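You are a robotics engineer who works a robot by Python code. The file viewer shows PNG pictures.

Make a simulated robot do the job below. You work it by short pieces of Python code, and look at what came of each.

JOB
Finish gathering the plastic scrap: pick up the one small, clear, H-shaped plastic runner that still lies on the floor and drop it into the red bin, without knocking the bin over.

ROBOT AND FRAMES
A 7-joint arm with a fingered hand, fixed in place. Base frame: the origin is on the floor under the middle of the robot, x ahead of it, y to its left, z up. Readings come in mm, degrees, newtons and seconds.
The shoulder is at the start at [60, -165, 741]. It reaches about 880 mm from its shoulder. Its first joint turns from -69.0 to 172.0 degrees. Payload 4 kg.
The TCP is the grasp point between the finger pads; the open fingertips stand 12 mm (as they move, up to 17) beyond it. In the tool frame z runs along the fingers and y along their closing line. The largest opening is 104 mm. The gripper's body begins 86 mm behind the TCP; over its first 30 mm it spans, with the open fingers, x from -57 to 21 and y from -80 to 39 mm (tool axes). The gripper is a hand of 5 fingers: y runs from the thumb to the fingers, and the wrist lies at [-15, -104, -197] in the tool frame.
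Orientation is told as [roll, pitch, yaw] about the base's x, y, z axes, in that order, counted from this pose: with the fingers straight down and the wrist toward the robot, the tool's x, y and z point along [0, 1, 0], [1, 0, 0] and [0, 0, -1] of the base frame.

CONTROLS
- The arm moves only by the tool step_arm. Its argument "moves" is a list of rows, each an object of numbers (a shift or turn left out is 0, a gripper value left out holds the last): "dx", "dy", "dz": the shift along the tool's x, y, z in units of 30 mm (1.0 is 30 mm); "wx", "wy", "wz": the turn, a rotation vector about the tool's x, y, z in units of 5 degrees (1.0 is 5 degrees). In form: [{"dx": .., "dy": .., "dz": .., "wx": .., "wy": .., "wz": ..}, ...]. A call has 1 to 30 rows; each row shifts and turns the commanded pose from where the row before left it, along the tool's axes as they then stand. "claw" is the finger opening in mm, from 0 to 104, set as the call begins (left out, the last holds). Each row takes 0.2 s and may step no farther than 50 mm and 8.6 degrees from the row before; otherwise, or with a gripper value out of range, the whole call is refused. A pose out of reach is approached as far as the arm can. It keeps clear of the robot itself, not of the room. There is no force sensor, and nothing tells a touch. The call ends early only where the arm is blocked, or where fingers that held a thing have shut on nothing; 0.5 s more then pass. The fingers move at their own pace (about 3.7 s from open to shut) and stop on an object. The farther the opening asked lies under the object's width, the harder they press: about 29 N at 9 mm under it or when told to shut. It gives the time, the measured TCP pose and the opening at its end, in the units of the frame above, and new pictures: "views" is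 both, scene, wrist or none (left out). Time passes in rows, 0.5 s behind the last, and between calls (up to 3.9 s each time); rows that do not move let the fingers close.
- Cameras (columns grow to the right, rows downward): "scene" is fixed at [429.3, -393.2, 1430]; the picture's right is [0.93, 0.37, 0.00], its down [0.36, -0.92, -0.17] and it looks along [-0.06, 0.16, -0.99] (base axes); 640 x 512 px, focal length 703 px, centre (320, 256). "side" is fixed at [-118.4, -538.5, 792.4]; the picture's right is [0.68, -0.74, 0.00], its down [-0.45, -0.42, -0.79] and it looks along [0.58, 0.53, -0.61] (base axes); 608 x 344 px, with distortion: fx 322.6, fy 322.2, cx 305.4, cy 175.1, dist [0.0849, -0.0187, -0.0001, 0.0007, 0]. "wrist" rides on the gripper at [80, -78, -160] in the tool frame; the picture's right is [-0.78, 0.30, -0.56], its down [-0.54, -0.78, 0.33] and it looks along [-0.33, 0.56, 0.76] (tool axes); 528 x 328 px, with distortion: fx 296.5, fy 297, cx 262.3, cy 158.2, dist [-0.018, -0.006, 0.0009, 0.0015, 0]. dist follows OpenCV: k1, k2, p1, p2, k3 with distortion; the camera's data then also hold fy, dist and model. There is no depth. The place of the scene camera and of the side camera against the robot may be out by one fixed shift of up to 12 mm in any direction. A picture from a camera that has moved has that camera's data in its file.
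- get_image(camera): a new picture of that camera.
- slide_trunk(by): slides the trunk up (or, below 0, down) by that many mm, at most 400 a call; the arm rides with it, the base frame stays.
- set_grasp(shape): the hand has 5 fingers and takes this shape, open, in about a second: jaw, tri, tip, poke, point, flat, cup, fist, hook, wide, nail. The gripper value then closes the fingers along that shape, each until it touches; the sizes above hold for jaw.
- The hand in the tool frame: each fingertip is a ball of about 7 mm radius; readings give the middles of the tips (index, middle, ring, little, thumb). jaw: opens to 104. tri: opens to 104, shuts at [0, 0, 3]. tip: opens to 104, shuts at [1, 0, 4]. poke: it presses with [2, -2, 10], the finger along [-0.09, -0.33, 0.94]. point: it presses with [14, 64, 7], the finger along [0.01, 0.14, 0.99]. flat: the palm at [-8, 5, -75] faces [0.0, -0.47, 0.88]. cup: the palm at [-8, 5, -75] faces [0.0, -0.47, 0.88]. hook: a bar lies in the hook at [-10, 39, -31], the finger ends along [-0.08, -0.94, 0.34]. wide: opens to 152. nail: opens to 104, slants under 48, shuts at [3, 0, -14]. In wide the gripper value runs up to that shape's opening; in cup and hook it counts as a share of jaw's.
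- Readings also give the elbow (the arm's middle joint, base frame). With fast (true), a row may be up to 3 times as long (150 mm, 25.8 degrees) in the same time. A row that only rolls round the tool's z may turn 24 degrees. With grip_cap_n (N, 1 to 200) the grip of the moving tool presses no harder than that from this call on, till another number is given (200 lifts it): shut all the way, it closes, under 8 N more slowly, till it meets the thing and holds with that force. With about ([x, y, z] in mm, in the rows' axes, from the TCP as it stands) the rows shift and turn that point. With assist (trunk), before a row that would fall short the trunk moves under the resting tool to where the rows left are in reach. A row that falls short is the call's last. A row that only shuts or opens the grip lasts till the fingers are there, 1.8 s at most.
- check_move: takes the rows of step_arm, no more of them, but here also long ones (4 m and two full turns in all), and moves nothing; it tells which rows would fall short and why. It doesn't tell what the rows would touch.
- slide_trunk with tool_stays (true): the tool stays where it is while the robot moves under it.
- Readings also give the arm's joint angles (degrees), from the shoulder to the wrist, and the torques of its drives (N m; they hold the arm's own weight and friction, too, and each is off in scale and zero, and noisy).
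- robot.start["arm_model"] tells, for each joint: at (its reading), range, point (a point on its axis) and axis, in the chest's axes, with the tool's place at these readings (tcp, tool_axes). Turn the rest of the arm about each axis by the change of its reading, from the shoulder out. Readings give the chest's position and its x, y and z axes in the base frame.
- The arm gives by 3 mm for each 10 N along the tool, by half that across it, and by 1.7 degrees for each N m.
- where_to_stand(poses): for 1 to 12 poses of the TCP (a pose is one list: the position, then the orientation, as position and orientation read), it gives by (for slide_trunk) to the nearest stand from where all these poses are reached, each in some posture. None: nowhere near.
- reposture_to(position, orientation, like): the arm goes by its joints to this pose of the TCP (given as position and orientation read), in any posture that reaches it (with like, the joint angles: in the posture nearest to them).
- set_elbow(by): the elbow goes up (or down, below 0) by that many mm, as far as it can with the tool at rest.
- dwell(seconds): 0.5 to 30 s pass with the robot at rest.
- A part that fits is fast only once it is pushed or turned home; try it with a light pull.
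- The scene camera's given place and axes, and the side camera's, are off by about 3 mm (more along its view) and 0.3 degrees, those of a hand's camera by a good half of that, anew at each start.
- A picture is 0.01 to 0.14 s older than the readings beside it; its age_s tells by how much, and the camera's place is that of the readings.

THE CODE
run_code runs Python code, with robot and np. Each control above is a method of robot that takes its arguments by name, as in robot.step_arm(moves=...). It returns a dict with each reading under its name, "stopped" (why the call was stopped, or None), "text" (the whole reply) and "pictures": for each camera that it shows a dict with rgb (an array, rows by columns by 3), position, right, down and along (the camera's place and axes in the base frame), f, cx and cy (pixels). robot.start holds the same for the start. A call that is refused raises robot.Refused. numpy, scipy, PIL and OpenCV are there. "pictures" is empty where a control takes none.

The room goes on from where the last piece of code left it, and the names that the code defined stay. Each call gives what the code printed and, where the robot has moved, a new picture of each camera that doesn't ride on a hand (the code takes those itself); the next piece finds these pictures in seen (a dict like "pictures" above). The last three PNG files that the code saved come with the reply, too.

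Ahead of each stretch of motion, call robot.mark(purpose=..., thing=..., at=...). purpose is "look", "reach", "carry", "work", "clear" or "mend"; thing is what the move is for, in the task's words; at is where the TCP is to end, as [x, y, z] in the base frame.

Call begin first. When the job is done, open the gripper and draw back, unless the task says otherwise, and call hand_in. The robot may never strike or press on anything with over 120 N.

Request:
begin()

```text
The code runs in /workdir/runs/start0.
t: 0.0
position: [495.6, 141.3, 521.3]
orientation: [0.0, 0.0, -0.1]
gripper_width: 103.6
shape: jaw
fingertips: [[5.7, 57.5, 3.1], [-11.1, 59.4, 4.5], [-27.7, 58.9, -0.3], [-43.1, 57.8, -19.3], [-0.6, -58.9, 2.1]]
joint angles: [96.6, 7.4, -100.1, 103.5, -122.8, 84.8, -79.5]
joint torques: [16.07, 1.21, 7.04, -0.2, -0.71, 0.12, 0.04]
elbow: [399.2, -187.3, 775.6]
trunk travel left (down, up): [-236.0, 674.0]
chest position: [2.2, -1.0, 742.5]
chest axes: [[1.0, 0.0, -0.0028], [0.0, 1.0, 0.0008], [0.0028, -0.0008, 1.0]]
at 0 s; pictures: scene, side
```

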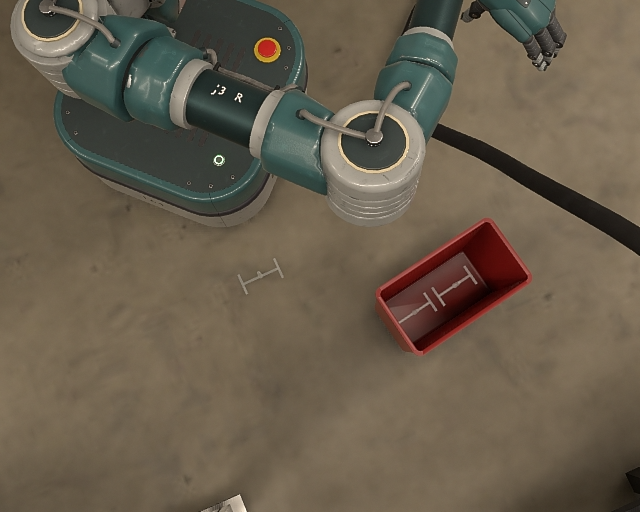

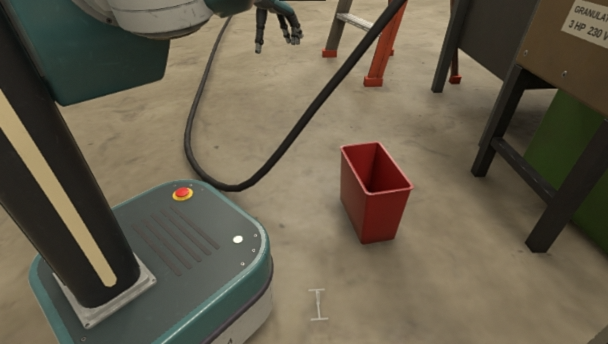

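```python
import json
s=robot.start
for k,v in s.items():
    if k not in('pictures','text'): print(k,v)
print(s['pictures'].keys())
for n,p in s['pictures'].items():
    print(n,{k:v for k,v in p.items() if k!='rgb'})
from PIL import Image
sc=robot.get_image(camera='scene')['pictures']['scene']
sd=robot.get_image(camera='side')['pictures']['side']
wr=robot.get_image(camera='wrist')['pictures']['wrist']
print({k:v for k,v in wr.items() if k!='rgb'})
Image.fromarray(sc['rgb']).crop((220,240,300,310)).resize((960,840),Image.BICUBIC).save('a.png')
Image.fromarray(sd['rgb']).crop((290,275,350,335)).resize((900,900),Image.BICUBIC).save('b.png')
Image.fromarray(wr['rgb']).save('c.png')
```

```text
stopped None
t 0.0
position [495.6, 141.3, 521.3]
orientation [0.0, 0.0, -0.1]
gripper_width 103.6
shape jaw
fingertips [[5.7, 57.5, 3.1], [-11.1, 59.4, 4.5], [-27.7, 58.9, -0.3], [-43.1, 57.8, -19.3], [-0.6, -58.9, 2.1]]
joint angles [96.6, 7.4, -100.1, 103.5, -122.8, 84.8, -79.5]
joint torques [16.07, 1.21, 7.04, -0.2, -0.71, 0.12, 0.04]
elbow [399.2, -187.3, 775.6]
trunk travel left (down, up) [-236.0, 674.0]
chest position [2.2, -1.0, 742.5]
chest axes [[1.0, 0.0, -0.0028], [0.0, 1.0, 0.0008], [0.0028, -0.0008, 1.0]]
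arm_model {'at': [96.56, 7.37, -100.08, 103.47, -122.83, 84.75, -79.54], 'range': [[-66.0, 170.0], [-23.0, 147.0], [-147.0, 147.0], [2.0, 144.0], [-164.0, 164.0], [-115.0, 115.0], [-172.0, 172.0]], 'point': [[57.9, -94.4, 0.1], [57.9, -164.4, 0.2], [158.4, -177.5, 12.0], [395.7, -188.5, 36.5], [406.6, -86.1, 19.3], [387.6, 127.0, -20.4], [420.8, 126.9, -64.2]], 'axis': [[0.0, -1.0, 0.0008], [0.117, -0.0008, -0.9931], [0.9849, -0.1281, 0.1161], [-0.0929, 0.1744, 0.9803], [-0.0875, 0.9793, -0.1825], [-0.7831, -0.1809, -0.595], [0.6051, -0.0009, -0.7961]], 'slides': [False, False, False, False, False, False, False], 'tcp': [492.8, 141.8, -217.2], 'tool_axes': [[0.0011, 1.0, -0.0003], [1.0, -0.0011, 0.0042], [0.0042, -0.0003, -1.0]]}
dict_keys(['scene', 'wrist', 'side'])
scene {'position': array([ 429.3, -393.2, 1430. ]), 'right': array([0.9295, 0.3688, 0.    ]), 'down': array([ 0.3633, -0.9157, -0.1717]), 'along': array([-0.0633,  0.1596, -0.9852]), 'f': 703.4, 'cx': 320.0, 'cy': 256.0, 'age_s': 0.042}
wrist {'position': array([417.7, 221.7, 682.6]), 'right': array([ 0.2957, -0.7772,  0.5555]), 'down': array([-0.7788, -0.5328, -0.331 ]), 'along': array([ 0.5532, -0.3348, -0.7628]), 'f': 296.5, 'cx': 262.3, 'cy': 158.2, 'fy': 297.0, 'dist': array([-0.018 , -0.006 ,  0.0009,  0.0015,  0.    ]), 'model': 'radial', 'age_s': 0.039}
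side {'position': array([-118.4, -538.5,  792.4]), 'right': array([ 0.6774, -0.7356,  0.    ]), 'down': array([-0.4521, -0.4163, -0.7889]), 'along': array([ 0.5803,  0.5344, -0.6146]), 'f': 322.6, 'cx': 305.4, 'cy': 175.1, 'fy': 322.2, 'dist': array([ 0.0849, -0.0187, -0.0001,  0.0007,  0.    ]), 'model': 'radial', 'age_s': 0.068}
{'position': array([417.7, 221.7, 682.6]), 'right': array([ 0.2957, -0.7772,  0.5555]), 'down': array([-0.7788, -0.5328, -0.331 ]), 'along': array([ 0.5532, -0.3348, -0.7628]), 'f': 296.5, 'cx': 262.3, 'cy': 158.2, 'fy': 297.0, 'dist': array([-0.018 , -0.006 ,  0.0009,  0.0015,  0.    ]), 'model': 'radial', 'age_s': 0.039}
at 0 s; pictures: a.png, b.png, c.png
```

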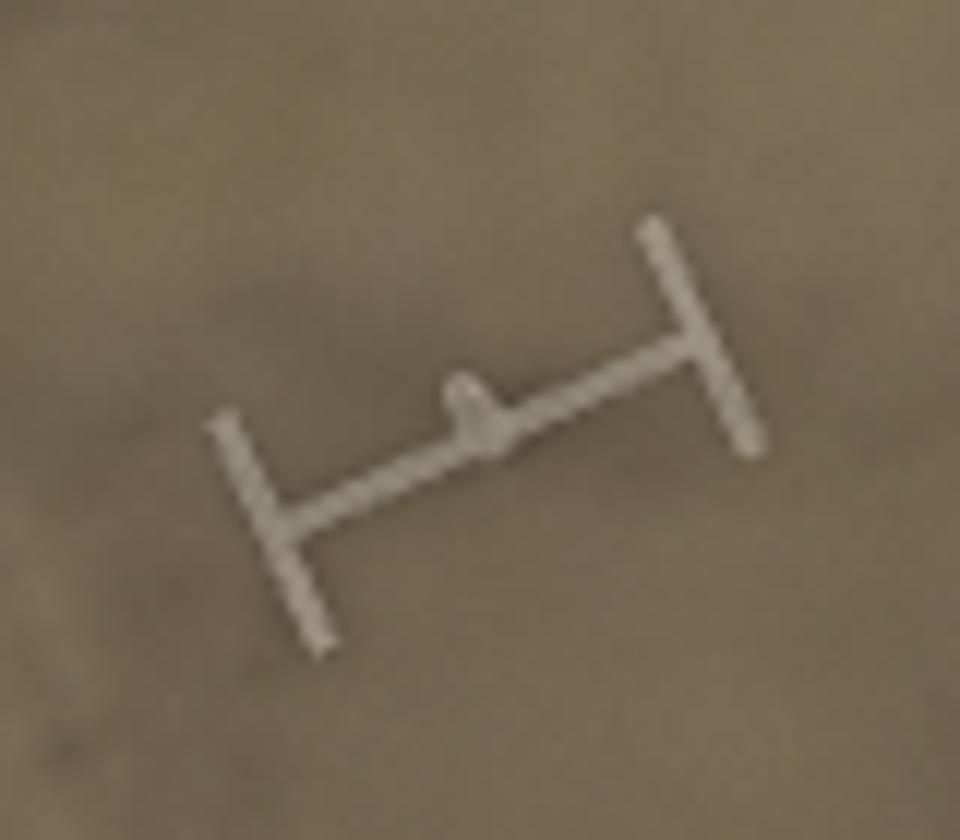

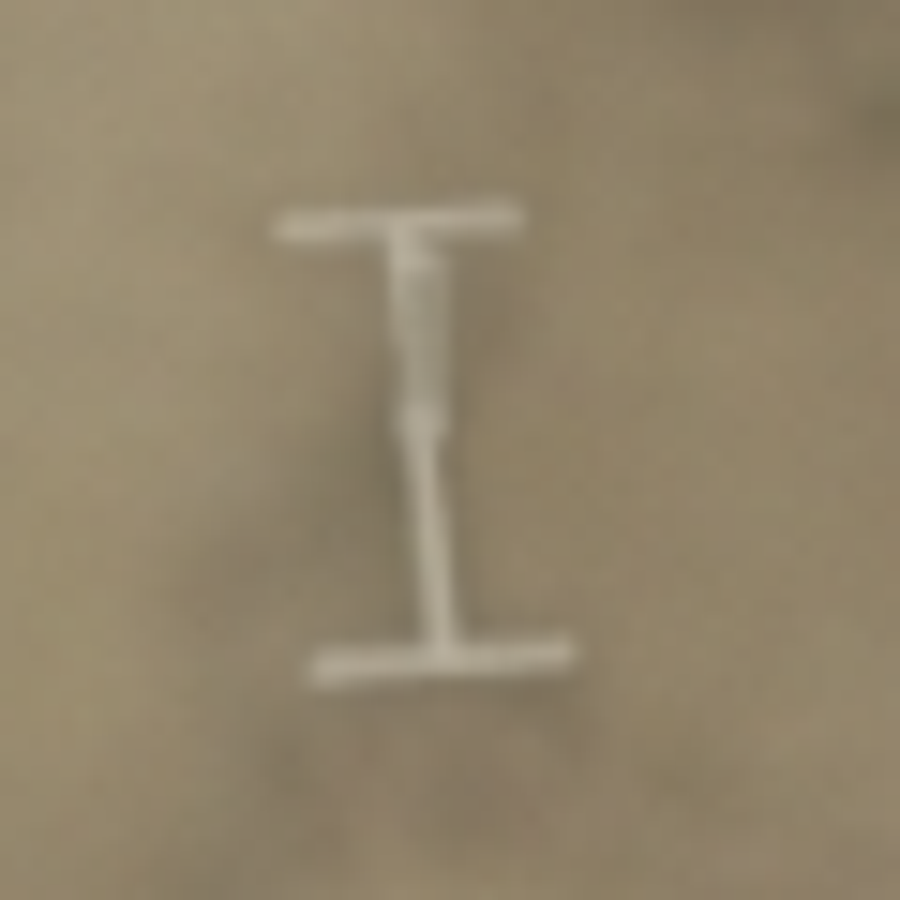

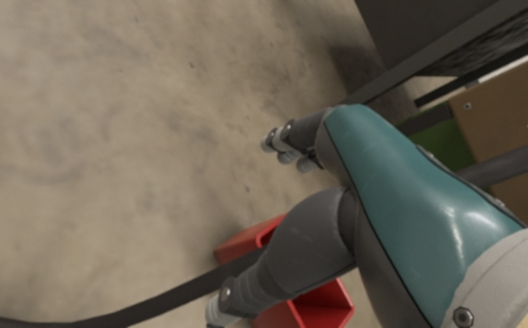

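```python
import cv2
def ray(p,u,v):
    f=p['f'];fy=p.get('fy',f)
    if 'dist' in p:
        K=np.array([[f,0,p['cx']],[0,fy,p['cy']],[0,0,1.]])
        x,y=cv2.undistortPoints(np.array([[[u,v]]],float),K,np.array(p['dist'],float))[0,0]
    else: x,y=(u-p['cx'])/f,(v-p['cy'])/fy
    d=np.array(p['along'])+x*np.array(p['right'])+y*np.array(p['down'])
    return np.array(p['position'],float),d/np.linalg.norm(d)
def onz(p,u,v,z=0):
    o,d=ray(p,u,v);return o+d*(z-o[2])/d[2]
def proj(p,X):
    X=np.atleast_2d(np.array(X,float))-p['position']
    R=np.array([p['right'],p['down'],p['along']]);C=X@R.T
    f=p['f'];fy=p.get('fy',f)
    K=np.array([[f,0,p['cx']],[0,fy,p['cy']],[0,0,1.]])
    return cv2.projectPoints(C,np.zeros(3),np.zeros(3),K,np.array(p.get('dist',np.zeros(5)),float))[0][:,0]
def tri(rs):
    A=np.zeros((3,3));b=np.zeros(3)
    for o,d in rs:
        M=np.eye(3)-np.outer(d,d);A+=M;b+=M@o
    X=np.linalg.solve(A,b)
    return X,[np.linalg.norm(np.cross(X-o,d)) for o,d in rs]
np.set_printoptions(precision=1,suppress=True)
A=lambda x,y:(220+x/12-.5,240+y/12-.5)
B=lambda x,y:(290+x/15-.5,275+y/15-.5)
pts={'nl':(A(220,412),B(310,672)),'nr':(A(326,655),B(578,652)),'fl':(A(648,217),B(275,230)),'fr':(A(755,457),B(524,215)),'nj':(A(274,533),B(442,661)),'fj':(A(702,338),B(402,222)),'c':(A(488,435),B(423,425)),'top':(A(461,385),B(422,262))}
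for k,(a,b) in pts.items():
    print(k,onz(sc,*a,2),onz(sd,*b,2),tri([ray(sc,*a),ray(sd,*b)]))
Image.fromarray(sc['rgb']).crop((360,200,550,370)).resize((950,850),Image.BICUBIC).save('a.png')
Image.fromarray(sd['rgb']).crop((320,130,440,250)).resize((960,960),Image.BICUBIC).save('b.png')
Image.fromarray(sd['rgb']).resize((1216,688),Image.BICUBIC).save('c.png')
```

```text
nl [ 194.6 -258.6    2. ] [ 202.7 -258.9    2. ] (array([ 197.3, -261.3,   13.7]), [np.float64(1.8188054146738077), np.float64(1.8188054146738126)])
nr [ 227.5 -290.4    2. ] [ 235.7 -289.6    2. ] (array([ 229.7, -292.4,   14.5]), [np.float64(1.1751145066507545), np.float64(1.1751145066506892)])
fl [ 249.7 -200.3    2. ] [ 258.7 -200.1    2. ] (array([ 252.1, -203.6,   14.4]), [np.float64(1.8485762945983513), np.float64(1.8485762945984026)])
fr [ 282.5 -232.     2. ] [ 291.7 -231.2    2. ] (array([ 284.5, -234.8,   14.9]), [np.float64(1.485955070225727), np.float64(1.4859550702256878)])
nj [ 211.2 -274.4    2. ] [ 219.1 -273.9    2. ] (array([ 213.6, -276.6,   13.8]), [np.float64(1.3230942710817677), np.float64(1.3230942710818392)])
fj [ 266.3 -216.3    2. ] [ 275.5 -215.9    2. ] (array([ 268.5, -219.5,   14.9]), [np.float64(1.7426140709839375), np.float64(1.742614070984061)])
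c [ 238.7 -245.3    2. ] [ 248.6 -244.2    2. ] (array([ 241.3, -248.2,   16.6]), [np.float64(1.5133556428902646), np.float64(1.5133556428903026)])
top [ 231.1 -239.     2. ] [ 272.  -223.8    2. ] (array([ 240.5, -247.3,   64.8]), [np.float64(1.5691384382512563), np.float64(1.5691384382512485)])
at 0 s; pictures: a.png, b.png, c.png
```

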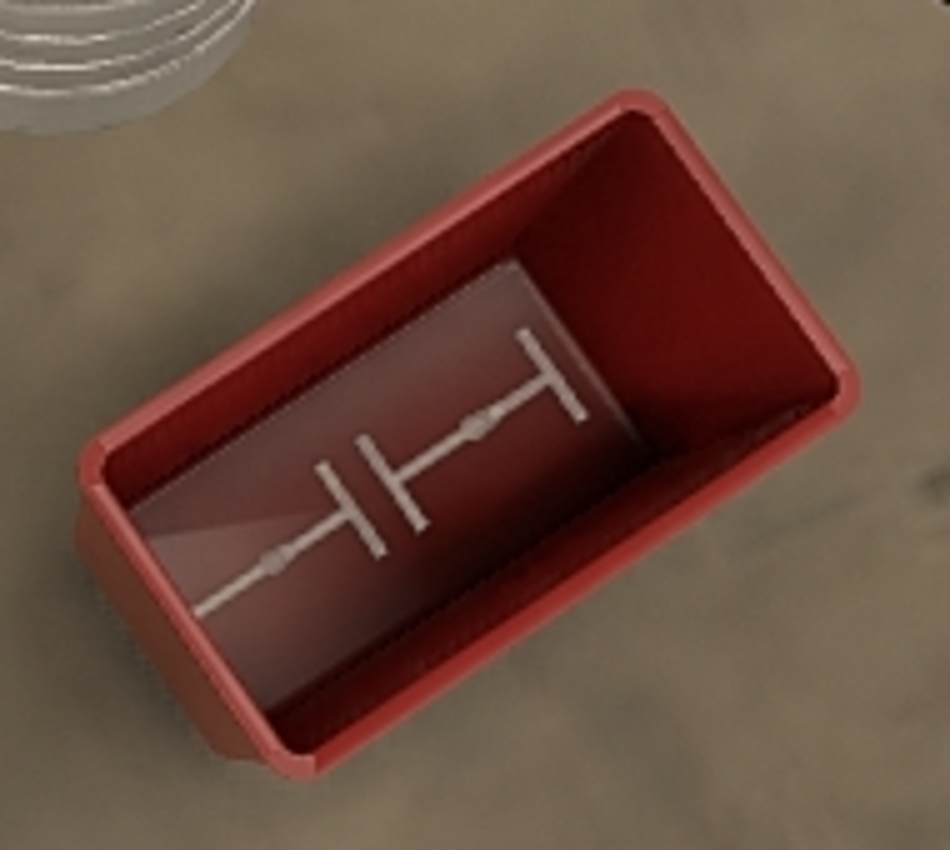

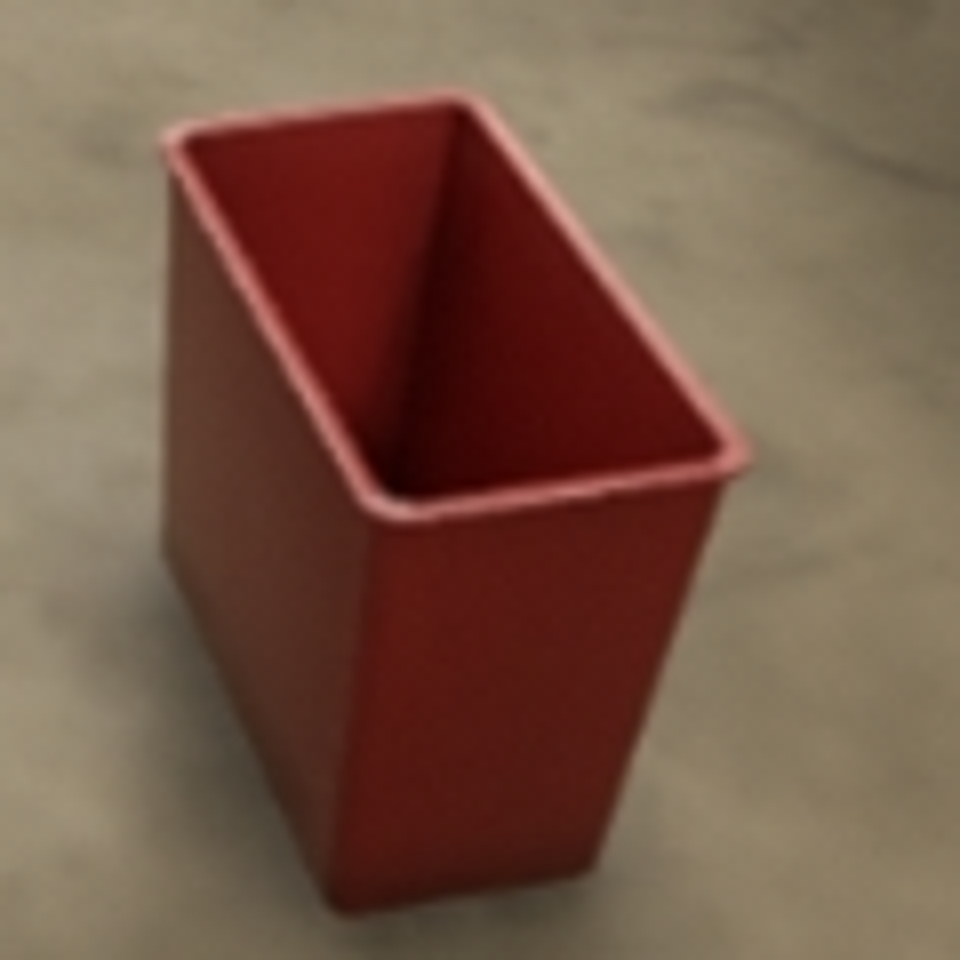

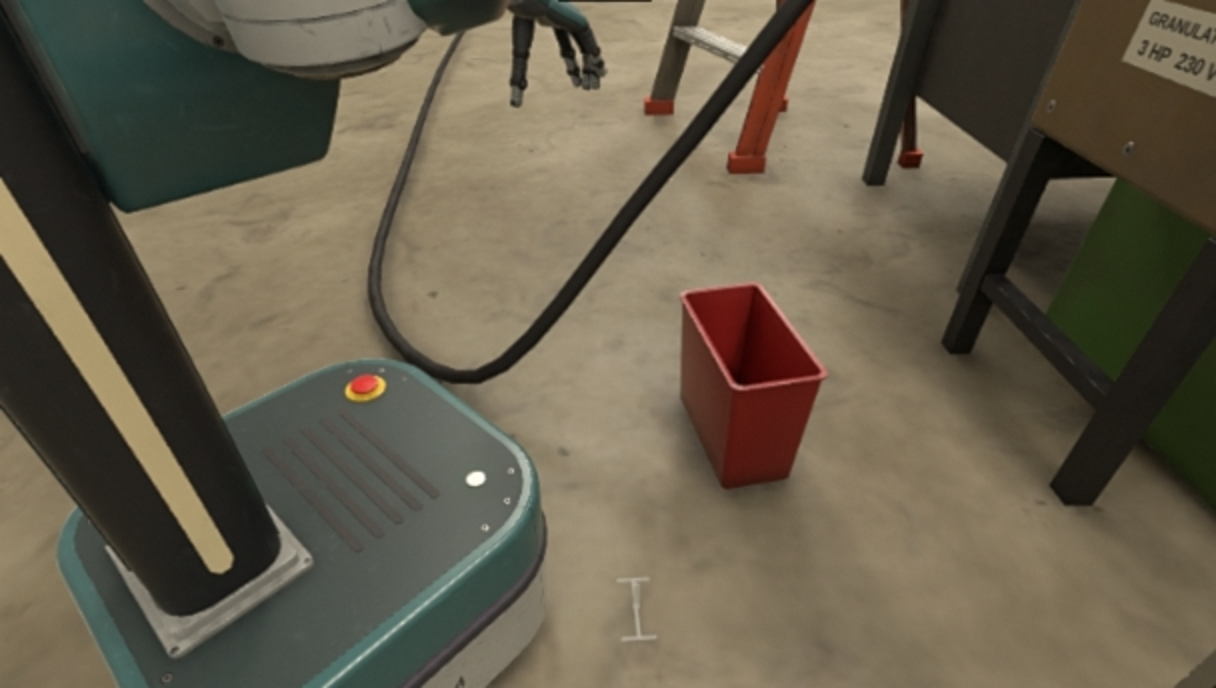

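```python
from scipy.spatial.transform import Rotation as Rot
R0=np.array([[0,1,0],[1,0,0],[0,0,-1.]]).T
def Rof(o): return Rot.from_euler('xyz',o,degrees=True).as_matrix()@R0
def oof(R): return Rot.from_matrix(R@R0.T).as_euler('xyz',degrees=True)
A=lambda x,y:(360+x/5-.5,200+y/5-.5)
B=lambda x,y:(320+x/8-.5,130+y/8-.5)
cs={'nl':(A(85,465),B(380,512)),'nr':(A(300,772),B(742,460)),'fl':(A(640,95),B(168,137)),'fr':(A(853,395),B(472,95))}
C={}
for k,(a,b) in cs.items():
    C[k]=tri([ray(sc,*a),ray(sd,*b)]);print(k,C[k])
print(np.mean([c[0] for c in C.values()],0))
print('bin foot',onz(sd,*B(335,915),12),onz(sd,*B(595,875),12),onz(sd,*B(162,555),12))
tips=np.array(s['position'])+np.array(s['fingertips'])@Rof(s['orientation']).T
print(tips)
from PIL import ImageDraw
def show(p,box,k,pts,name):
    im=Image.fromarray(p['rgb']).crop(box).resize(((box[2]-box[0])*k,(box[3]-box[1])*k),Image.BICUBIC)
    d=ImageDraw.Draw(im)
    if len(pts):
      for u,v in proj(p,pts):
        x=(u+.5-box[0])*k;y=(v+.5-box[1])*k
        d.ellipse((x-3,y-3,x+3,y+3),outline=(255,0,0),width=2)
    im.save(name)
show(sc,(450,0,580,90),8,tips,'a.png');show(sd,(240,0,320,65),12,tips,'b.png')
# hose
hs=[(440,131),(480,150),(520,173),(560,195),(600,218),(638,240)]
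hd=np.array([(215,185),(240,187),(262,172),(285,143),(310,112),(335,82),(360,50),(380,24),(398,2)],float)
hd=np.concatenate([np.linspace(hd[i],hd[i+1],20) for i in range(len(hd)-1)])
for h in hs:
    r=[tri([ray(sc,*h),ray(sd,*q)]) for q in hd];i=np.argmin([x[1][0] for x in r]);print('hose',r[i])
print('estop',tri([ray(sc,267,48),ray(sd,182.5,192)]),'btn',tri([ray(sc,219,160),ray(sd,237.5,239)]))
for u,v in [(215,224),(240,221),(262,205),(275,180),(150,200),(100,178)]: print(onz(sc,u,v,40))
for u,v in [(215,212),(240,207),(258,190),(150,187),(100,165),(308,75)]: print(onz(sc,u,v,200))
```

```text
nl (array([ 465.7, -221.8,  228.8]), [np.float64(0.17784839582858705), np.float64(0.17784839582847167)])
nr (array([ 571.1, -293.7,  227.7]), [np.float64(0.9965770884488757), np.float64(0.9965770884489368)])
fl (array([600.4, -28.8, 227.6]), [np.float64(0.5940299127013643), np.float64(0.5940299127014516)])
fr (array([ 703.1, -103.3,  231.4]), [np.float64(1.1246887620659474), np.float64(1.1246887620659627)])
[ 585.1 -161.9  228.9]
bin foot [ 481.6 -219.8   12. ] [ 567.  -281.8   12. ] [599.7 -44.9  12. ]
[[553.1 146.9 518.2]
 [555.  130.1 516.8]
 [554.5 113.5 521.6]
 [553.3  98.1 540.6]
 [436.7 140.8 519.2]]
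hose (array([466.7,  74.4, 270.9]), [np.float64(0.16448846114250518), np.float64(0.16448846114239102)])
hose (array([532.6,  27.8, 370.4]), [np.float64(0.3648965054513753), np.float64(0.3648965054515935)])
hose (array([588. , -18.4, 460.1]), [np.float64(0.4598757134500744), np.float64(0.4598757134500554)])
hose (array([632.1, -60.3, 544.9]), [np.float64(0.10961211551070987), np.float64(0.10961211551057705)])
hose (array([669. , -96.3, 615.5]), [np.float64(0.13968904770814197), np.float64(0.13968904770833038)])
hose (array([711.4, -98.8, 624.8]), [np.float64(10.194576572684936), np.float64(10.194576572685083)])
estop (array([128. , 111.5, 254.8]), [np.float64(1.964179723668256), np.float64(1.9641797236682015)]) btn (array([ 127.6, -109.8,  249.3]), [np.float64(1.1363143336108943), np.float64(1.136314333610821)])
[ 118.4 -185.3   40. ]
[ 163.  -160.9   40. ]
[ 191.7 -113.7   40. ]
[196.3 -55.4  40. ]
[ -24.1 -188.1   40. ]
[-138.  -183.4   40. ]
[ 145.6 -188.9  200. ]
[ 183.7 -163.9  200. ]
[ 201.7 -122.8  200. ]
[  18.3 -189.6  200. ]
[ -82.9 -185.4  200. ]
[203.6 115.2 200. ]
at 0 s; pictures: a.png, b.png
```

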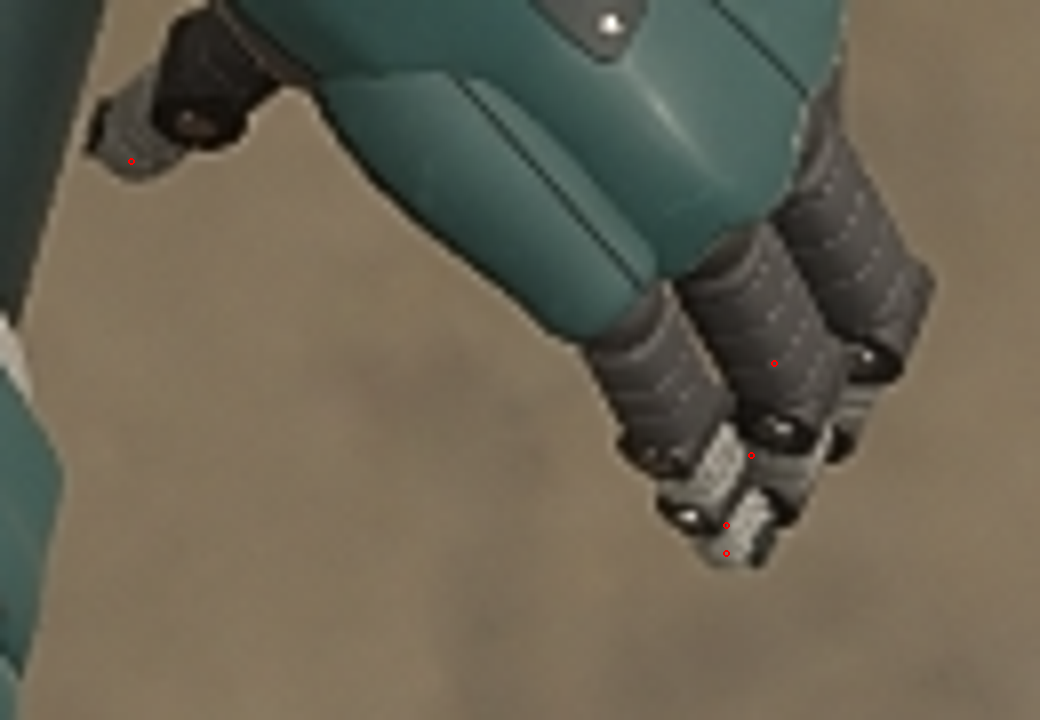

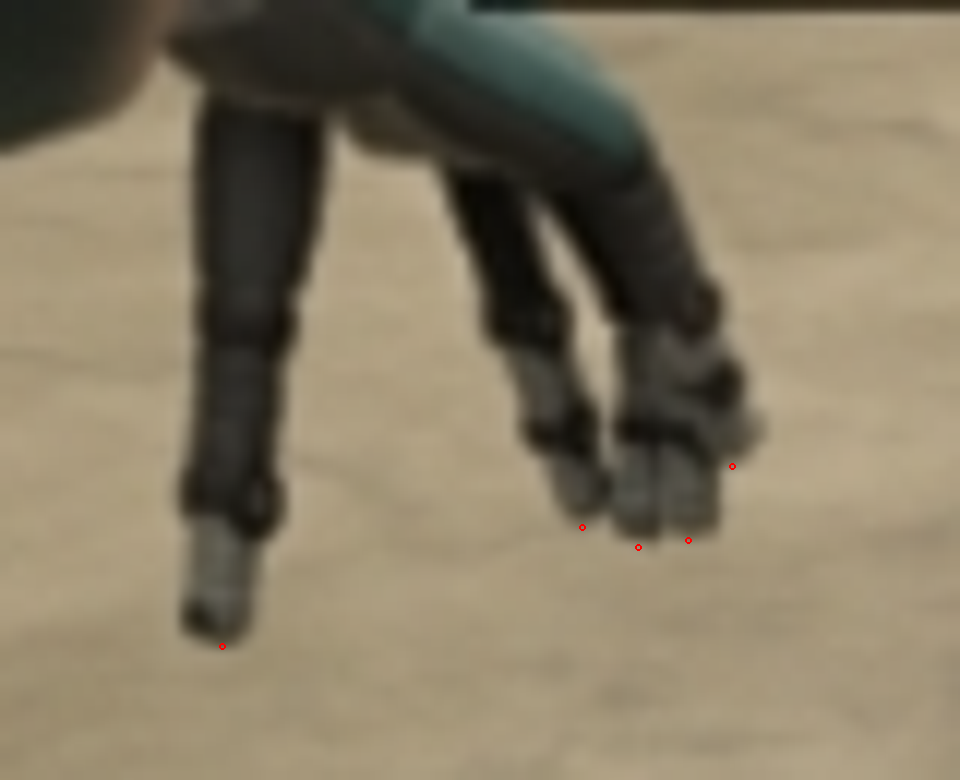

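```python
from scipy.interpolate import CubicSpline
def rows_from(P0,Rm0,Ps,Rs):
    rows=[];p=np.array(P0,float);R=Rm0
    for q,S in zip(Ps,Rs):
        d=R.T@(q-p)/30;w=Rot.from_matrix(R.T@S).as_rotvec(degrees=True)/5
        rows.append(dict(dx=float(d[0]),dy=float(d[1]),dz=float(d[2]),wx=float(w[0]),wy=float(w[1]),wz=float(w[2])))
        p=np.array(q,float);R=S
    return rows
def bez(cp,n,o0,o1,rotend=1.0,rotstart=0.0):
    from math import comb
    cp=np.array(cp,float);m=len(cp)-1;t=np.linspace(0,1,400)
    Bz=sum(comb(m,i)*((1-t)**(m-i)*t**i)[:,None]*cp[i] for i in range(m+1))
    L=np.r_[0,np.cumsum(np.linalg.norm(np.diff(Bz,axis=0),axis=1))]
    v=np.minimum(np.minimum(np.arange(1,n+1),np.arange(n,0,-1))/4,1);u=np.cumsum(v)/v.sum()
    Ps=np.array([np.interp(u*L[-1],L,Bz[:,k]) for k in range(3)]).T
    Ra,Rb=Rof(o0),Rof(o1);w=Rot.from_matrix(Ra.T@Rb).as_rotvec()
    a=np.clip((u-rotstart)/(rotend-rotstart),0,1)
    Rs=[Ra@Rot.from_rotvec(w*x).as_matrix() for x in a]
    return Ps,Rs
P0=np.array(s['position']);o0=s['orientation']
for yaw in (46,60,75,90):
    Ps,Rs=bez([P0,[350,-20,520],[255,-250,420],[241,-248,130]],21,o0,[0,0,yaw],0.85)
    rows=rows_from(P0,Rof(o0),list(Ps)+[np.array([241,-248,35.])],Rs+[Rs[-1]])
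    r=robot.check_move(moves=rows);print(yaw,r['text'])
    print(robot.where_to_stand(poses=[[241,-248,35,0,0,yaw],[565,-190,240,0,0,yaw]])['text'])
print(Ps)
```

```text
46 would fall short: row 8, 9, 10, 11, 12, 13, 14, 15, 16, 17, 18 (row 8: joint 4 at its end (1 is at the shoulder); short by 34.0 mm and 3.0 degrees; another posture of the arm reaches the last pose; with assist the robot looks for a place from which the rows are in reach)
fingertips at the last pose, as now bent (base frame): [[276.0, -202.0, 33.0], [289.0, -213.0, 32.0], [302.0, -225.0, 36.0], [311.0, -237.0, 55.0], [200.0, -290.0, 34.0]]
by: -100.0
60 would fall short: row 8, 9, 10, 11, 12, 13, 14, 15, 16 (row 8: joint 4 at its end (1 is at the shoulder); short by 31.0 mm and 3.0 degrees; another posture of the arm reaches the last pose; with assist the robot looks for a place from which the rows are in reach)
fingertips at the last pose, as now bent (base frame): [[265.0, -195.0, 33.0], [280.0, -202.0, 32.0], [295.0, -211.0, 36.0], [307.0, -220.0, 55.0], [211.0, -299.0, 34.0]]
by: -100.0
75 would fall short: row 8, 9, 10, 11, 12, 13, 14, 15, 16, 17 (row 8: joint 4 at its end (1 is at the shoulder); short by 28.0 mm and 3.0 degrees; another posture of the arm reaches the last pose; with assist the robot looks for a place from which the rows are in reach)
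fingertips at the last pose, as now bent (base frame): [[250.0, -190.0, 33.0], [267.0, -194.0, 32.0], [283.0, -198.0, 36.0], [297.0, -204.0, 55.0], [226.0, -305.0, 34.0]]
by: -200.0
90 would fall short: row 8, 9, 10, 11, 12, 13, 14, 15, 16, 17, 18, 19, 20, 21 (row 8: joint 4 at its end (1 is at the shoulder); short by 19.0 mm and 3.0 degrees; another posture of the arm reaches the last pose; with assist the robot looks for a place from which the rows are in reach)
fingertips at the last pose, as now bent (base frame): [[235.0, -190.0, 33.0], [252.0, -189.0, 32.0], [269.0, -189.0, 36.0], [284.0, -191.0, 55.0], [241.0, -307.0, 34.0]]
by: -200.0
[[ 489.3  134.2  521.2]
 [ 476.9  119.9  520.6]
 [ 458.8   97.9  518.7]
 [ 435.8   68.1  514.3]
 [ 413.9   37.7  507.7]
 [ 393.1    7.3  498.8]
 [ 373.4  -23.1  487.4]
 [ 354.8  -53.1  473.5]
 [ 337.4  -82.4  456.7]
 [ 321.2 -110.6  437.1]
 [ 306.3 -137.1  414.4]
 [ 292.9 -161.7  388.8]
 [ 280.9 -183.7  360.2]
 [ 270.6 -202.7  329.1]
 [ 261.9 -218.5  295.7]
 [ 254.8 -230.8  260.5]
 [ 249.2 -239.7  224. ]
 [ 245.  -245.3  186.7]
 [ 242.7 -247.4  158.4]
 [ 241.5 -248.   139.5]
 [ 241.  -248.   130. ]]
at 0 s; pictures: scene, side
```

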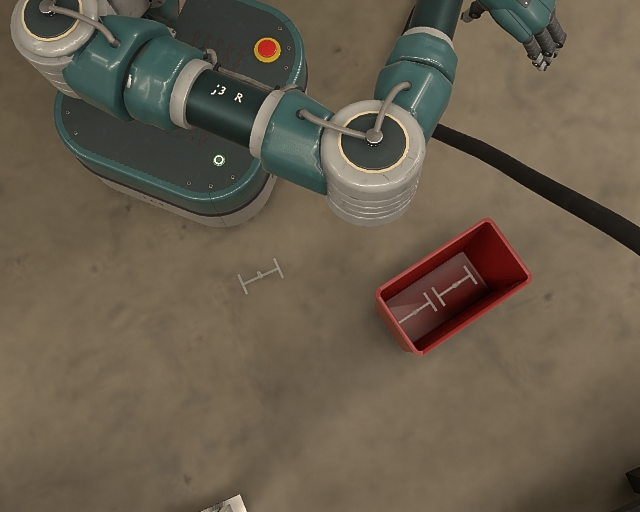

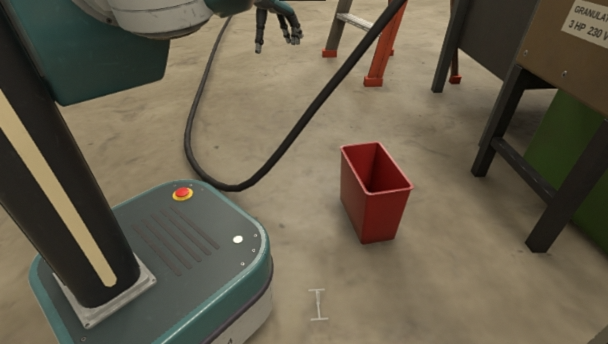

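```python
am=s['arm_model']
def fk(q,chest=None,axes=None):
    chest=np.array(s['chest position'] if chest is None else chest);Ax=np.array(s['chest axes'] if axes is None else axes).T
    R=np.eye(3);t=np.zeros(3);pts=[]
    for i in range(7):
        p=np.array(am['point'][i]);a=np.array(am['axis'][i]);a=a/np.linalg.norm(a)
        pts.append(R@p+t)
        Ri=Rot.from_rotvec(a*np.radians(q[i]-am['at'][i])).as_matrix()
        t=t+R@(p-Ri@p);R=R@Ri
    return Ax@(R@np.array(am['tcp'])+t)+chest,Ax@R@np.array(am['tool_axes']).T,np.array(pts)@Ax.T+chest
def sd_base(X):
    q=np.abs(X[:,:2])-np.array([215-90,195-90]);d=np.linalg.norm(np.maximum(q,0),axis=1)+np.minimum(q.max(1),0)-90
    dz=X[:,2]-245
    return np.hypot(np.maximum(d,0),np.maximum(dz,0))+np.minimum(np.maximum(d,dz),0)
hose=np.array([[400,125,170],[466.7,74.4,260],[532.6,27.8,360],[588,-18.4,450],[632,-60,534],[669,-96,605],[740,-165,745]])
hose=np.concatenate([np.linspace(hose[i],hose[i+1],20) for i in range(len(hose)-1)])
def sd_hose(X): return np.linalg.norm(X[:,None]-hose[None],axis=2).min(1)-16
bc=np.array([585,-162.]);bu=(C['fl'][0]+C['fr'][0]-C['nl'][0]-C['nr'][0])[:2];bu/=np.linalg.norm(bu);bv=np.array([-bu[1],bu[0]])
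print('bin yaw',np.degrees(np.arctan2(bu[1],bu[0])))
def sd_bin(X):
    q=np.c_[np.abs((X[:,:2]-bc)@bu)-120,np.abs((X[:,:2]-bc)@bv)-67,X[:,2]-220]
    return np.linalg.norm(np.maximum(q,0),axis=1)+np.minimum(q.max(1),0)
hand=np.array([[x,y,z,0] for x in(-58,24) for y in(-68,74) for z in(-129,-60,11)]+[[80,-78,-160,35],[-15,-104,-197,60]],float)
def clear(P,R):
    X=P+hand[:,:3]@R.T
    return [round(float((f(X)-hand[:,3]).min())) for f in(sd_base,sd_hose,sd_bin)]
for yaw in (46,55,65):
    Ps,Rs=bez([P0,[400,-30,420],[290,-260,300],[241,-248,130]],19,o0,[0,0,yaw],0.85)
    Pa=list(Ps)+[np.array([241,-248,35.])];Ra=Rs+[Rs[-1]]
    r=robot.check_move(moves=rows_from(P0,Rof(o0),Pa,Ra));print(yaw,r['text']);print({k:v for k,v in r.items() if k not in('text','pictures')})
    print([clear(p,R) for p,R in zip(Pa,Ra)])
```

```text
bin yaw 55.17856692717027
46 every row is in reach
fingertips at the last pose, as now bent (base frame): [[277.0, -202.0, 33.0], [289.0, -213.0, 32.0], [302.0, -225.0, 36.0], [311.0, -237.0, 55.0], [200.0, -290.0, 34.0]]
{'stopped': None, 'every row is in reach': '', 'fingertips at the last pose, as now bent (base frame)': [[277.0, -202.0, 33.0], [289.0, -213.0, 32.0], [302.0, -225.0, 36.0], [311.0, -237.0, 55.0], [200.0, -290.0, 34.0]]}
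[[334, 96, 305], [322, 82, 293], [302, 63, 277], [277, 43, 257], [252, 40, 238], [226, 53, 220], [201, 66, 200], [175, 80, 181], [149, 103, 161], [123, 130, 141], [100, 159, 121], [82, 188, 101], [74, 217, 85], [79, 245, 82], [89, 268, 94], [78, 286, 109], [56, 296, 119], [42, 300, 125], [35, 301, 128], [19, 308, 128]]
55 every row is in reach
fingertips at the last pose, as now bent (base frame): [[269.0, -197.0, 33.0], [283.0, -206.0, 32.0], [297.0, -216.0, 36.0], [308.0, -226.0, 55.0], [207.0, -296.0, 34.0]]
{'stopped': None, 'every row is in reach': '', 'fingertips at the last pose, as now bent (base frame)': [[269.0, -197.0, 33.0], [283.0, -206.0, 32.0], [297.0, -216.0, 36.0], [308.0, -226.0, 55.0], [207.0, -296.0, 34.0]]}
[[334, 96, 305], [322, 82, 293], [302, 63, 277], [276, 44, 257], [251, 38, 238], [226, 50, 220], [201, 69, 201], [176, 82, 182], [150, 104, 163], [124, 131, 143], [103, 159, 124], [87, 189, 106], [82, 218, 91], [89, 247, 87], [90, 271, 98], [80, 289, 112], [67, 300, 122], [55, 303, 128], [49, 304, 131], [36, 309, 131]]
65 every row is in reach
fingertips at the last pose, as now bent (base frame): [[260.0, -193.0, 33.0], [276.0, -199.0, 32.0], [291.0, -206.0, 36.0], [304.0, -214.0, 55.0], [216.0, -301.0, 34.0]]
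{'stopped': None, 'every row is in reach': '', 'fingertips at the last pose, as now bent (base frame)': [[260.0, -193.0, 33.0], [276.0, -199.0, 32.0], [291.0, -206.0, 36.0], [304.0, -214.0, 55.0], [216.0, -301.0, 34.0]]}
[[334, 97, 305], [322, 83, 294], [301, 64, 277], [276, 44, 257], [251, 37, 239], [226, 46, 220], [201, 66, 202], [176, 85, 183], [150, 106, 165], [127, 133, 146], [107, 161, 128], [94, 191, 112], [92, 221, 100], [94, 242, 97], [77, 262, 108], [67, 280, 120], [60, 290, 129], [54, 295, 135], [52, 297, 138], [52, 311, 138]]
at 0 s; pictures: scene, side
```

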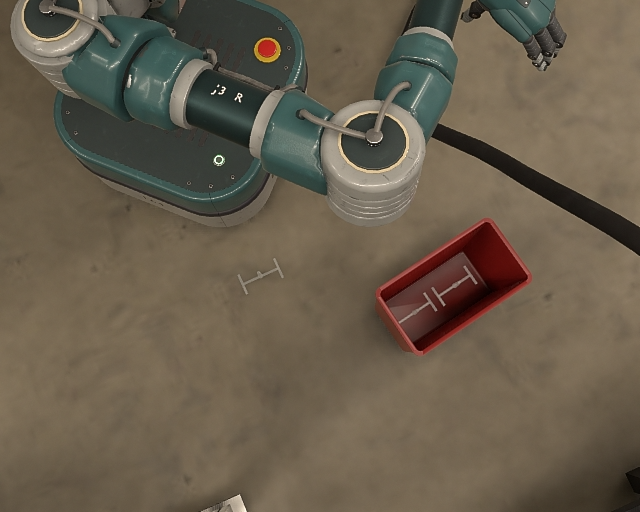

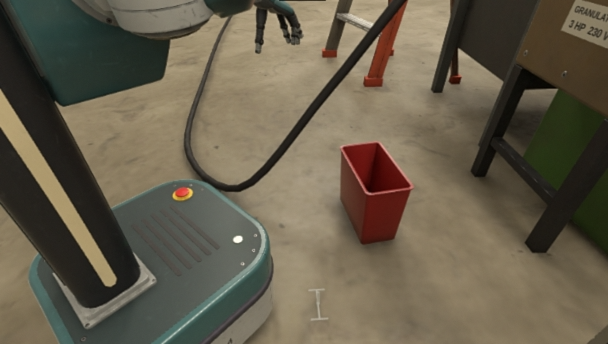

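```python
YAW=62
cp=[P0,[375,-5,430],[295,-260,300],[241,-248,115]]
Ps,Rs=bez(cp,19,o0,[0,0,YAW],0.85)
Pb,Rb=bez([[241,-248,35],[255,-255,260],[400,-230,340],[575,-177,260]],10,[0,0,YAW],[0,0,YAW])
Pa=list(Ps)+[np.array([241,-248,35.])]+list(Pb);Ra=Rs+[Rs[-1]]+Rb
r=robot.check_move(moves=rows_from(P0,Rof(o0),Pa,Ra));print(r['text'])
print([clear(p,R) for p,R in zip(Pa,Ra)])
if 'every row is in reach' in r['text']:
    robot.mark(purpose='reach',thing='clear H-shaped plastic runner',at=[241,-248,35])
    r=robot.set_grasp(shape='tri');print(r['text'])
    cp[0]=np.array(r['position'])
    Ps,Rs=bez(cp,19,r['orientation'],[0,0,YAW],0.85)
    r=robot.step_arm(moves=rows_from(r['position'],Rof(r['orientation']),Ps,Rs),claw=44,views='wrist');print(r['text'])
    w1=r['pictures']['wrist'];r1=r
    Image.fromarray(w1['rgb']).resize((1056,656),Image.BICUBIC).save('a.png')
```

```text
would fall short: row 25, 26, 27, 28, 29 (row 25: joint 3, 5 at its end (1 is at the shoulder); short by 13.0 mm and 0.0 degrees; another posture of the arm reaches the last pose; with assist the robot looks for a place from which the rows are in reach)
fingertips at the last pose, as now bent (base frame): [[597.0, -122.0, 258.0], [612.0, -129.0, 257.0], [627.0, -137.0, 261.0], [640.0, -146.0, 280.0], [547.0, -229.0, 259.0]]
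[[334, 97, 306], [320, 85, 295], [298, 69, 280], [271, 53, 261], [244, 48, 243], [219, 57, 225], [193, 76, 206], [167, 94, 187], [141, 114, 167], [116, 138, 147], [95, 166, 128], [82, 195, 111], [82, 223, 98], [94, 247, 96], [79, 266, 107], [70, 283, 118], [63, 294, 126], [58, 299, 132], [55, 301, 135], [50, 312, 135], [50, 310, 134], [51, 302, 129], [69, 290, 116], [101, 266, 86], [146, 228, 50], [194, 179, 55], [241, 133, 58], [263, 98, 47], [278, 86, 36], [285, 85, 29]]
at 0 s; pictures: scene, side
```

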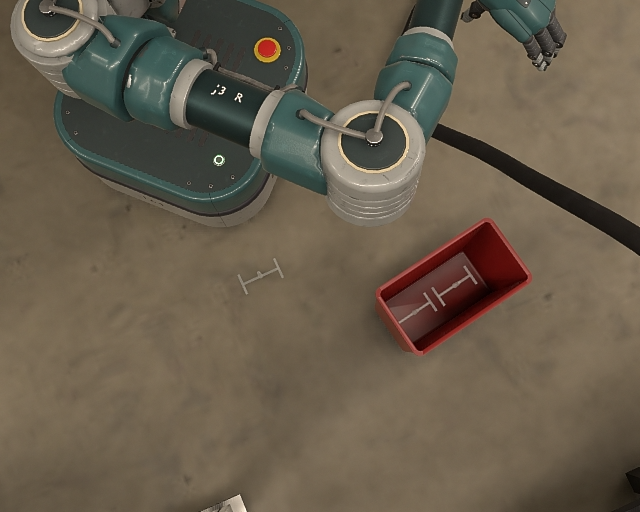

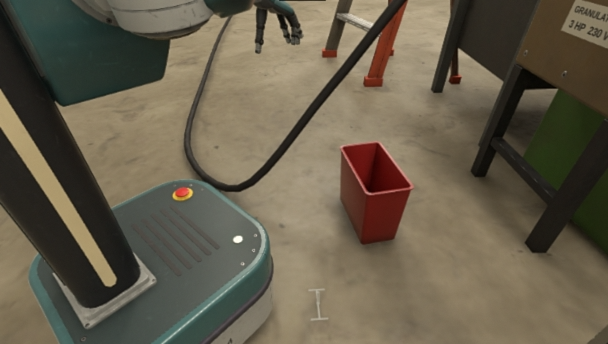

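```python
for Y,oe in [(62,[0,0,50]),(62,[0,0,40]),(62,[0,0,30]),(55,[0,0,55]),(55,[0,0,45]),(62,[0,-10,62]),(62,[10,0,62]),(62,[10,-10,62]),(62,[13,-7,62]),(62,[-10,0,62])]:
    Ps,Rs=bez(cp,19,o0,[0,0,Y],0.85)
    Pb,Rb=bez([[241,-248,35],[255,-255,260],[400,-230,340],[575,-177,250]],10,[0,0,Y],oe,0.7,0.05)
    Pa=list(Ps)+[np.array([241,-248,35.])]+list(Pb);Ra=Rs+[Rs[-1]]+Rb
    r=robot.check_move(moves=rows_from(P0,Rof(o0),Pa,Ra));print(Y,oe,r['text'].split('\n')[0][:150])
from scipy.optimize import least_squares
lo,hi=np.array(am['range']).T
def ik(P,R,q0):
    def f(q):
        p,S,_=fk(q);return np.r_[p-P,Rot.from_matrix(S@R.T).as_rotvec(degrees=True)*4,(q-q0)*0.02]
    z=least_squares(f,np.clip(q0,lo+.01,hi-.01),bounds=(lo,hi));return z.x,np.linalg.norm(z.fun[:6])
Ps,Rs=bez(cp,19,o0,[0,0,62],0.85)
Pb,Rb=bez([[241,-248,35],[255,-255,260],[400,-230,340],[575,-177,250]],10,[0,0,62],[0,0,50],0.7,0.05)
q=np.array(am['at'])
for p,R in zip(list(Ps)+[np.array([241,-248,35.])]+list(Pb),Rs+[Rs[-1]]+Rb):
    q,e=ik(p,R,q);print(p,q,round(e,1),fk(q)[2][3])
```

```text
62 [0, 0, 50] every row is in reach
62 [0, 0, 40] every row is in reach
62 [0, 0, 30] every row is in reach
55 [0, 0, 55] would fall short: row 26, 27, 28 (row 26: joint 3, 7 at its end (1 is at the shoulder); short by 11.0 mm and 1.0 degrees; another posture of the arm r
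55 [0, 0, 45] every row is in reach
62 [0, -10, 62] every row is in reach
62 [10, 0, 62] would fall short: row 25, 26, 27, 28, 29, 30 (row 25: joint 3, 5 at its end (1 is at the shoulder); short by 47.0 mm and 2.0 degrees; another posture 
62 [10, -10, 62] would fall short: row 25, 26, 27 (row 25: joint 3, 5 at its end (1 is at the shoulder); short by 13.0 mm and 1.0 degrees; another posture of the arm r
62 [13, -7, 62] would fall short: row 25, 26, 27 (row 25: joint 3, 5 at its end (1 is at the shoulder); short by 36.0 mm and 2.0 degrees; another posture of the arm r
62 [-10, 0, 62] every row is in reach
[489.9 134.3 516.9] [  96.1    8.7 -100.8  105.4 -123.8   84.   -79.5] 0.0 [ 397.7 -197.3  774.7]
[478.8 119.9 508.1] [  95.7   11.5 -101.9  109.7 -125.6   82.8  -79.5] 0.0 [ 395.9 -214.2  771.5]
[463.   98.  494.8] [  95.    15.9 -103.9  115.6 -128.6   80.9  -79.9] 0.0 [ 391.6 -239.7  766.3]
[443.1  68.  476.7] [  93.9   21.8 -107.   122.6 -133.4   77.8  -81.1] 0.0 [ 382.5 -274.   758.7]
[424.5  37.6 458.1] [  92.8   28.1 -110.6  128.3 -138.9   74.1  -83.4] 0.0 [ 368.9 -309.   750.3]
[406.8   6.9 438.9] [  91.5   34.8 -114.9  132.9 -145.2   69.5  -86.6] 0.0 [ 349.9 -344.3  741.5]
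[389.9 -23.7 418.9] [  90.1   41.8 -119.6  136.  -151.9   64.   -90.7] 0.0 [ 325.2 -379.1  733.2]
[373.8 -54.1 398. ] [  88.8   49.  -124.5  137.5 -158.6   57.2  -95.8] 0.0 [ 295.2 -411.4  726.2]
[358.2 -84.  376.1] [  85.8   56.9 -127.3  137.4 -164.    49.7 -103. ] 0.0 [ 257.8 -441.5  715.8]
[ 343.1 -113.2  352.9] [  72.5   66.8 -117.7  135.7 -164.    42.5 -118.4] 0.0 [ 200.7 -470.9  688.3]
[ 328.3 -141.3  328.1] [  64.5   72.6 -113.8  132.6 -164.    33.5 -128.6] 0.0 [ 164.  -484.5  684. ]
[ 313.9 -167.9  301.6] [  60.3   75.9 -113.9  128.2 -164.    24.4 -136.4] 0.0 [ 143.2 -490.8  685.7]
[ 299.7 -192.4  272.9] [  57.7   77.2 -115.6  122.8 -164.    15.8 -142.8] 0.0 [ 134.1 -492.9  685.4]
[ 285.8 -213.9  241.9] [  54.7   76.6 -116.9  116.5 -164.     8.  -148.4] 0.0 [ 133.3 -492.1  679.6]
[ 272.2 -231.3  208.3] [  50.6   74.5 -117.   109.5 -164.     1.1 -153.4] 0.0 [ 137.9 -488.3  666.8]
[ 259.1 -243.2  172.2] [  36.5   72.3 -105.5  102.7 -164.    -2.5 -157.2] 0.0 [ 128.2 -483.4  641.2]
[ 249.8 -247.7  143.9] [  27.7   69.5  -98.5   97.2 -163.2   -4.7 -160.4] 0.0 [ 121.5 -477.   619.2]
[ 243.9 -248.4  124.6] [  23.3   67.2  -95.1   93.5 -162.8   -6.1 -162.3] 0.0 [ 117.8 -471.1  603.7]
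[ 241. -248.  115.] [  21.4   65.9  -93.7   91.6 -162.6   -6.7 -163.1] 0.0 [ 116.2 -467.7  595.8]
[ 241. -248.   35.] [  17.6   53.2  -92.9   71.  -162.4  -15.  -164.1] 0.0 [ 125.6 -425.8  532.8]
[ 242.4 -248.5   53. ] [  18.5   56.2  -93.    76.  -162.4  -12.9 -163.9] 0.0 [ 124.4 -436.9  547.1]
[ 247.3 -249.1   88.7] [  20.1   61.8  -92.7   85.  -161.9   -8.9 -163.2] 0.0 [ 120.4 -455.5  574.4]
[ 260.4 -248.7  141.2] [  25.3   68.9  -94.8   96.3 -160.9   -3.8 -160.8] 0.0 [ 118.9 -475.4  614.1]
[ 291.6 -245.   205.9] [  46.5   74.9 -110.8  107.1 -155.4    1.2 -158.3] 0.0 [ 132.7 -488.7  663.7]
[ 341.5 -236.2  256.7] [  76.4   73.3 -134.1  111.6 -143.     4.3 -159.6] 0.0 [ 165.2 -486.9  702.8]
[ 406.6 -222.2  283.1] [  89.9   64.6 -142.3  108.3 -134.1    4.5 -156. ] 0.0 [ 216.8 -467.4  726.2]
[ 476.4 -204.9  283.5] [  93.8   51.  -147.    97.9 -131.2   -1.  -146.4] 0.1 [ 283.1 -422.8  740.4]
[ 527.  -191.1  270.7] [  91.3   41.8 -147.    86.7 -148.8   -6.1 -122. ] 0.1 [ 321.  -384.1  731.6]
[ 559.3 -181.7  257.6] [  88.5   35.9 -147.    77.7 -150.9  -10.  -115.9] 0.0 [ 341.3 -356.   718.1]
[ 575. -177.  250.] [  86.7   33.  -147.    72.8 -151.9  -12.2 -113.1] 0.0 [ 349.8 -341.4  708.9]
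at 0 s; pictures: scene, side
```

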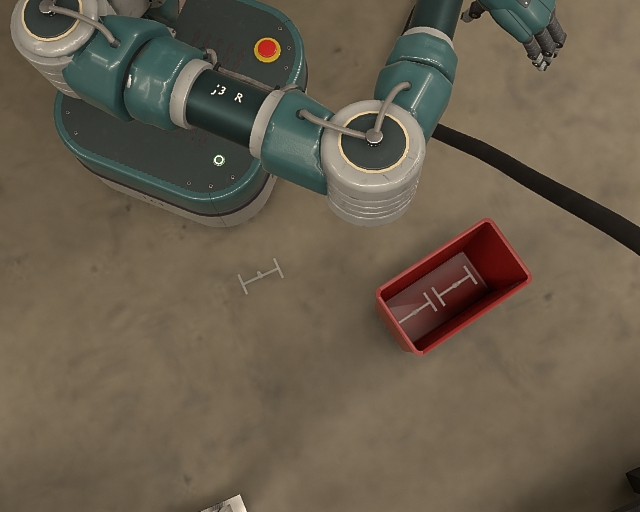

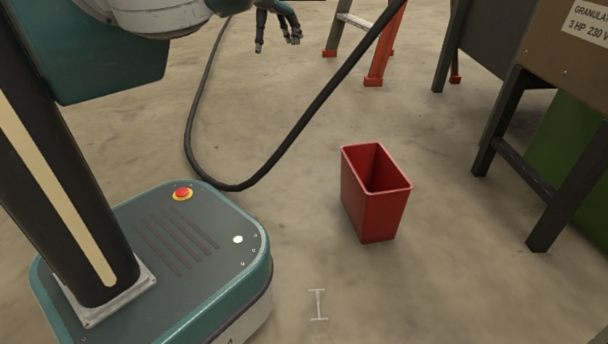

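```python
YAW=57
robot.mark(purpose='reach',thing='clear H-shaped plastic runner',at=[241,-248,35])
r=robot.set_grasp(shape='tri');print(r['text'])
cp[0]=np.array(r['position'])
Ps,Rs=bez(cp,19,r['orientation'],[0,0,YAW],0.85)
rows=rows_from(r['position'],Rof(r['orientation']),Ps,Rs)
c=robot.check_move(moves=rows);print(c['text'])
if 'every row is in reach' in c['text']:
    r=robot.step_arm(moves=rows,claw=44,views='wrist');print(r['text'])
    w1=r['pictures']['wrist'];r1=r
    Image.fromarray(w1['rgb']).resize((1056,656),Image.BICUBIC).save('a.png')
```

```text
t: 0.9
position: [495.6, 141.3, 521.2]
orientation: [0.0, 0.0, -0.1]
gripper_width: 102.2
shape: tri
fingertips: [[8.8, 57.9, 2.8], [-8.5, 59.4, 3.9], [-25.5, -7.1, -53.0], [-36.9, -8.3, -55.4], [-0.6, -58.9, 2.1]]
joint angles: [96.6, 7.4, -100.1, 103.5, -122.8, 84.8, -79.5]
joint torques: [16.26, 1.17, 7.15, -0.29, -0.69, 0.09, -0.01]
elbow: [399.2, -187.3, 775.6]
trunk travel left (down, up): [-236.0, 674.0]
chest position: [2.2, -1.0, 742.5]
chest axes: [[1.0, 0.0, -0.0028], [0.0, 1.0, 0.0008], [0.0028, -0.0008, 1.0]]
every row is in reach
fingertips at the last pose, as now bent (base frame): [[265.0, -194.0, 113.0], [280.0, -203.0, 112.0], [258.0, -268.0, 169.0], [268.0, -275.0, 171.0], [209.0, -298.0, 114.0]]
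t: 5.1
position: [238.7, -248.5, 113.7]
orientation: [0.4, -0.1, 57.2]
gripper_width: 43.4
shape: tri
fingertips: [[8.4, 28.9, 4.2], [-9.0, 29.6, 3.5], [-25.1, -6.9, -56.2], [-35.7, -8.3, -62.0], [-0.1, -30.4, 2.7]]
joint angles: [11.1, 66.2, -81.5, 92.9, -165.0, -4.2, -160.4]
joint torques: [3.89, 11.61, 2.98, 3.24, -0.02, -0.68, 0.01]
elbow: [92.7, -465.8, 586.2]
joints allow a turn about the tool's z of: [40.0, -40.0]
trunk travel left (down, up): [-236.0, 674.0]
chest position: [-0.2, -1.7, 741.5]
chest axes: [[1.0, -0.0001, -0.0008], [0.0001, 1.0, 0.0035], [0.0008, -0.0035, 1.0]]
at 5 s; pictures: scene, side, a.png
```

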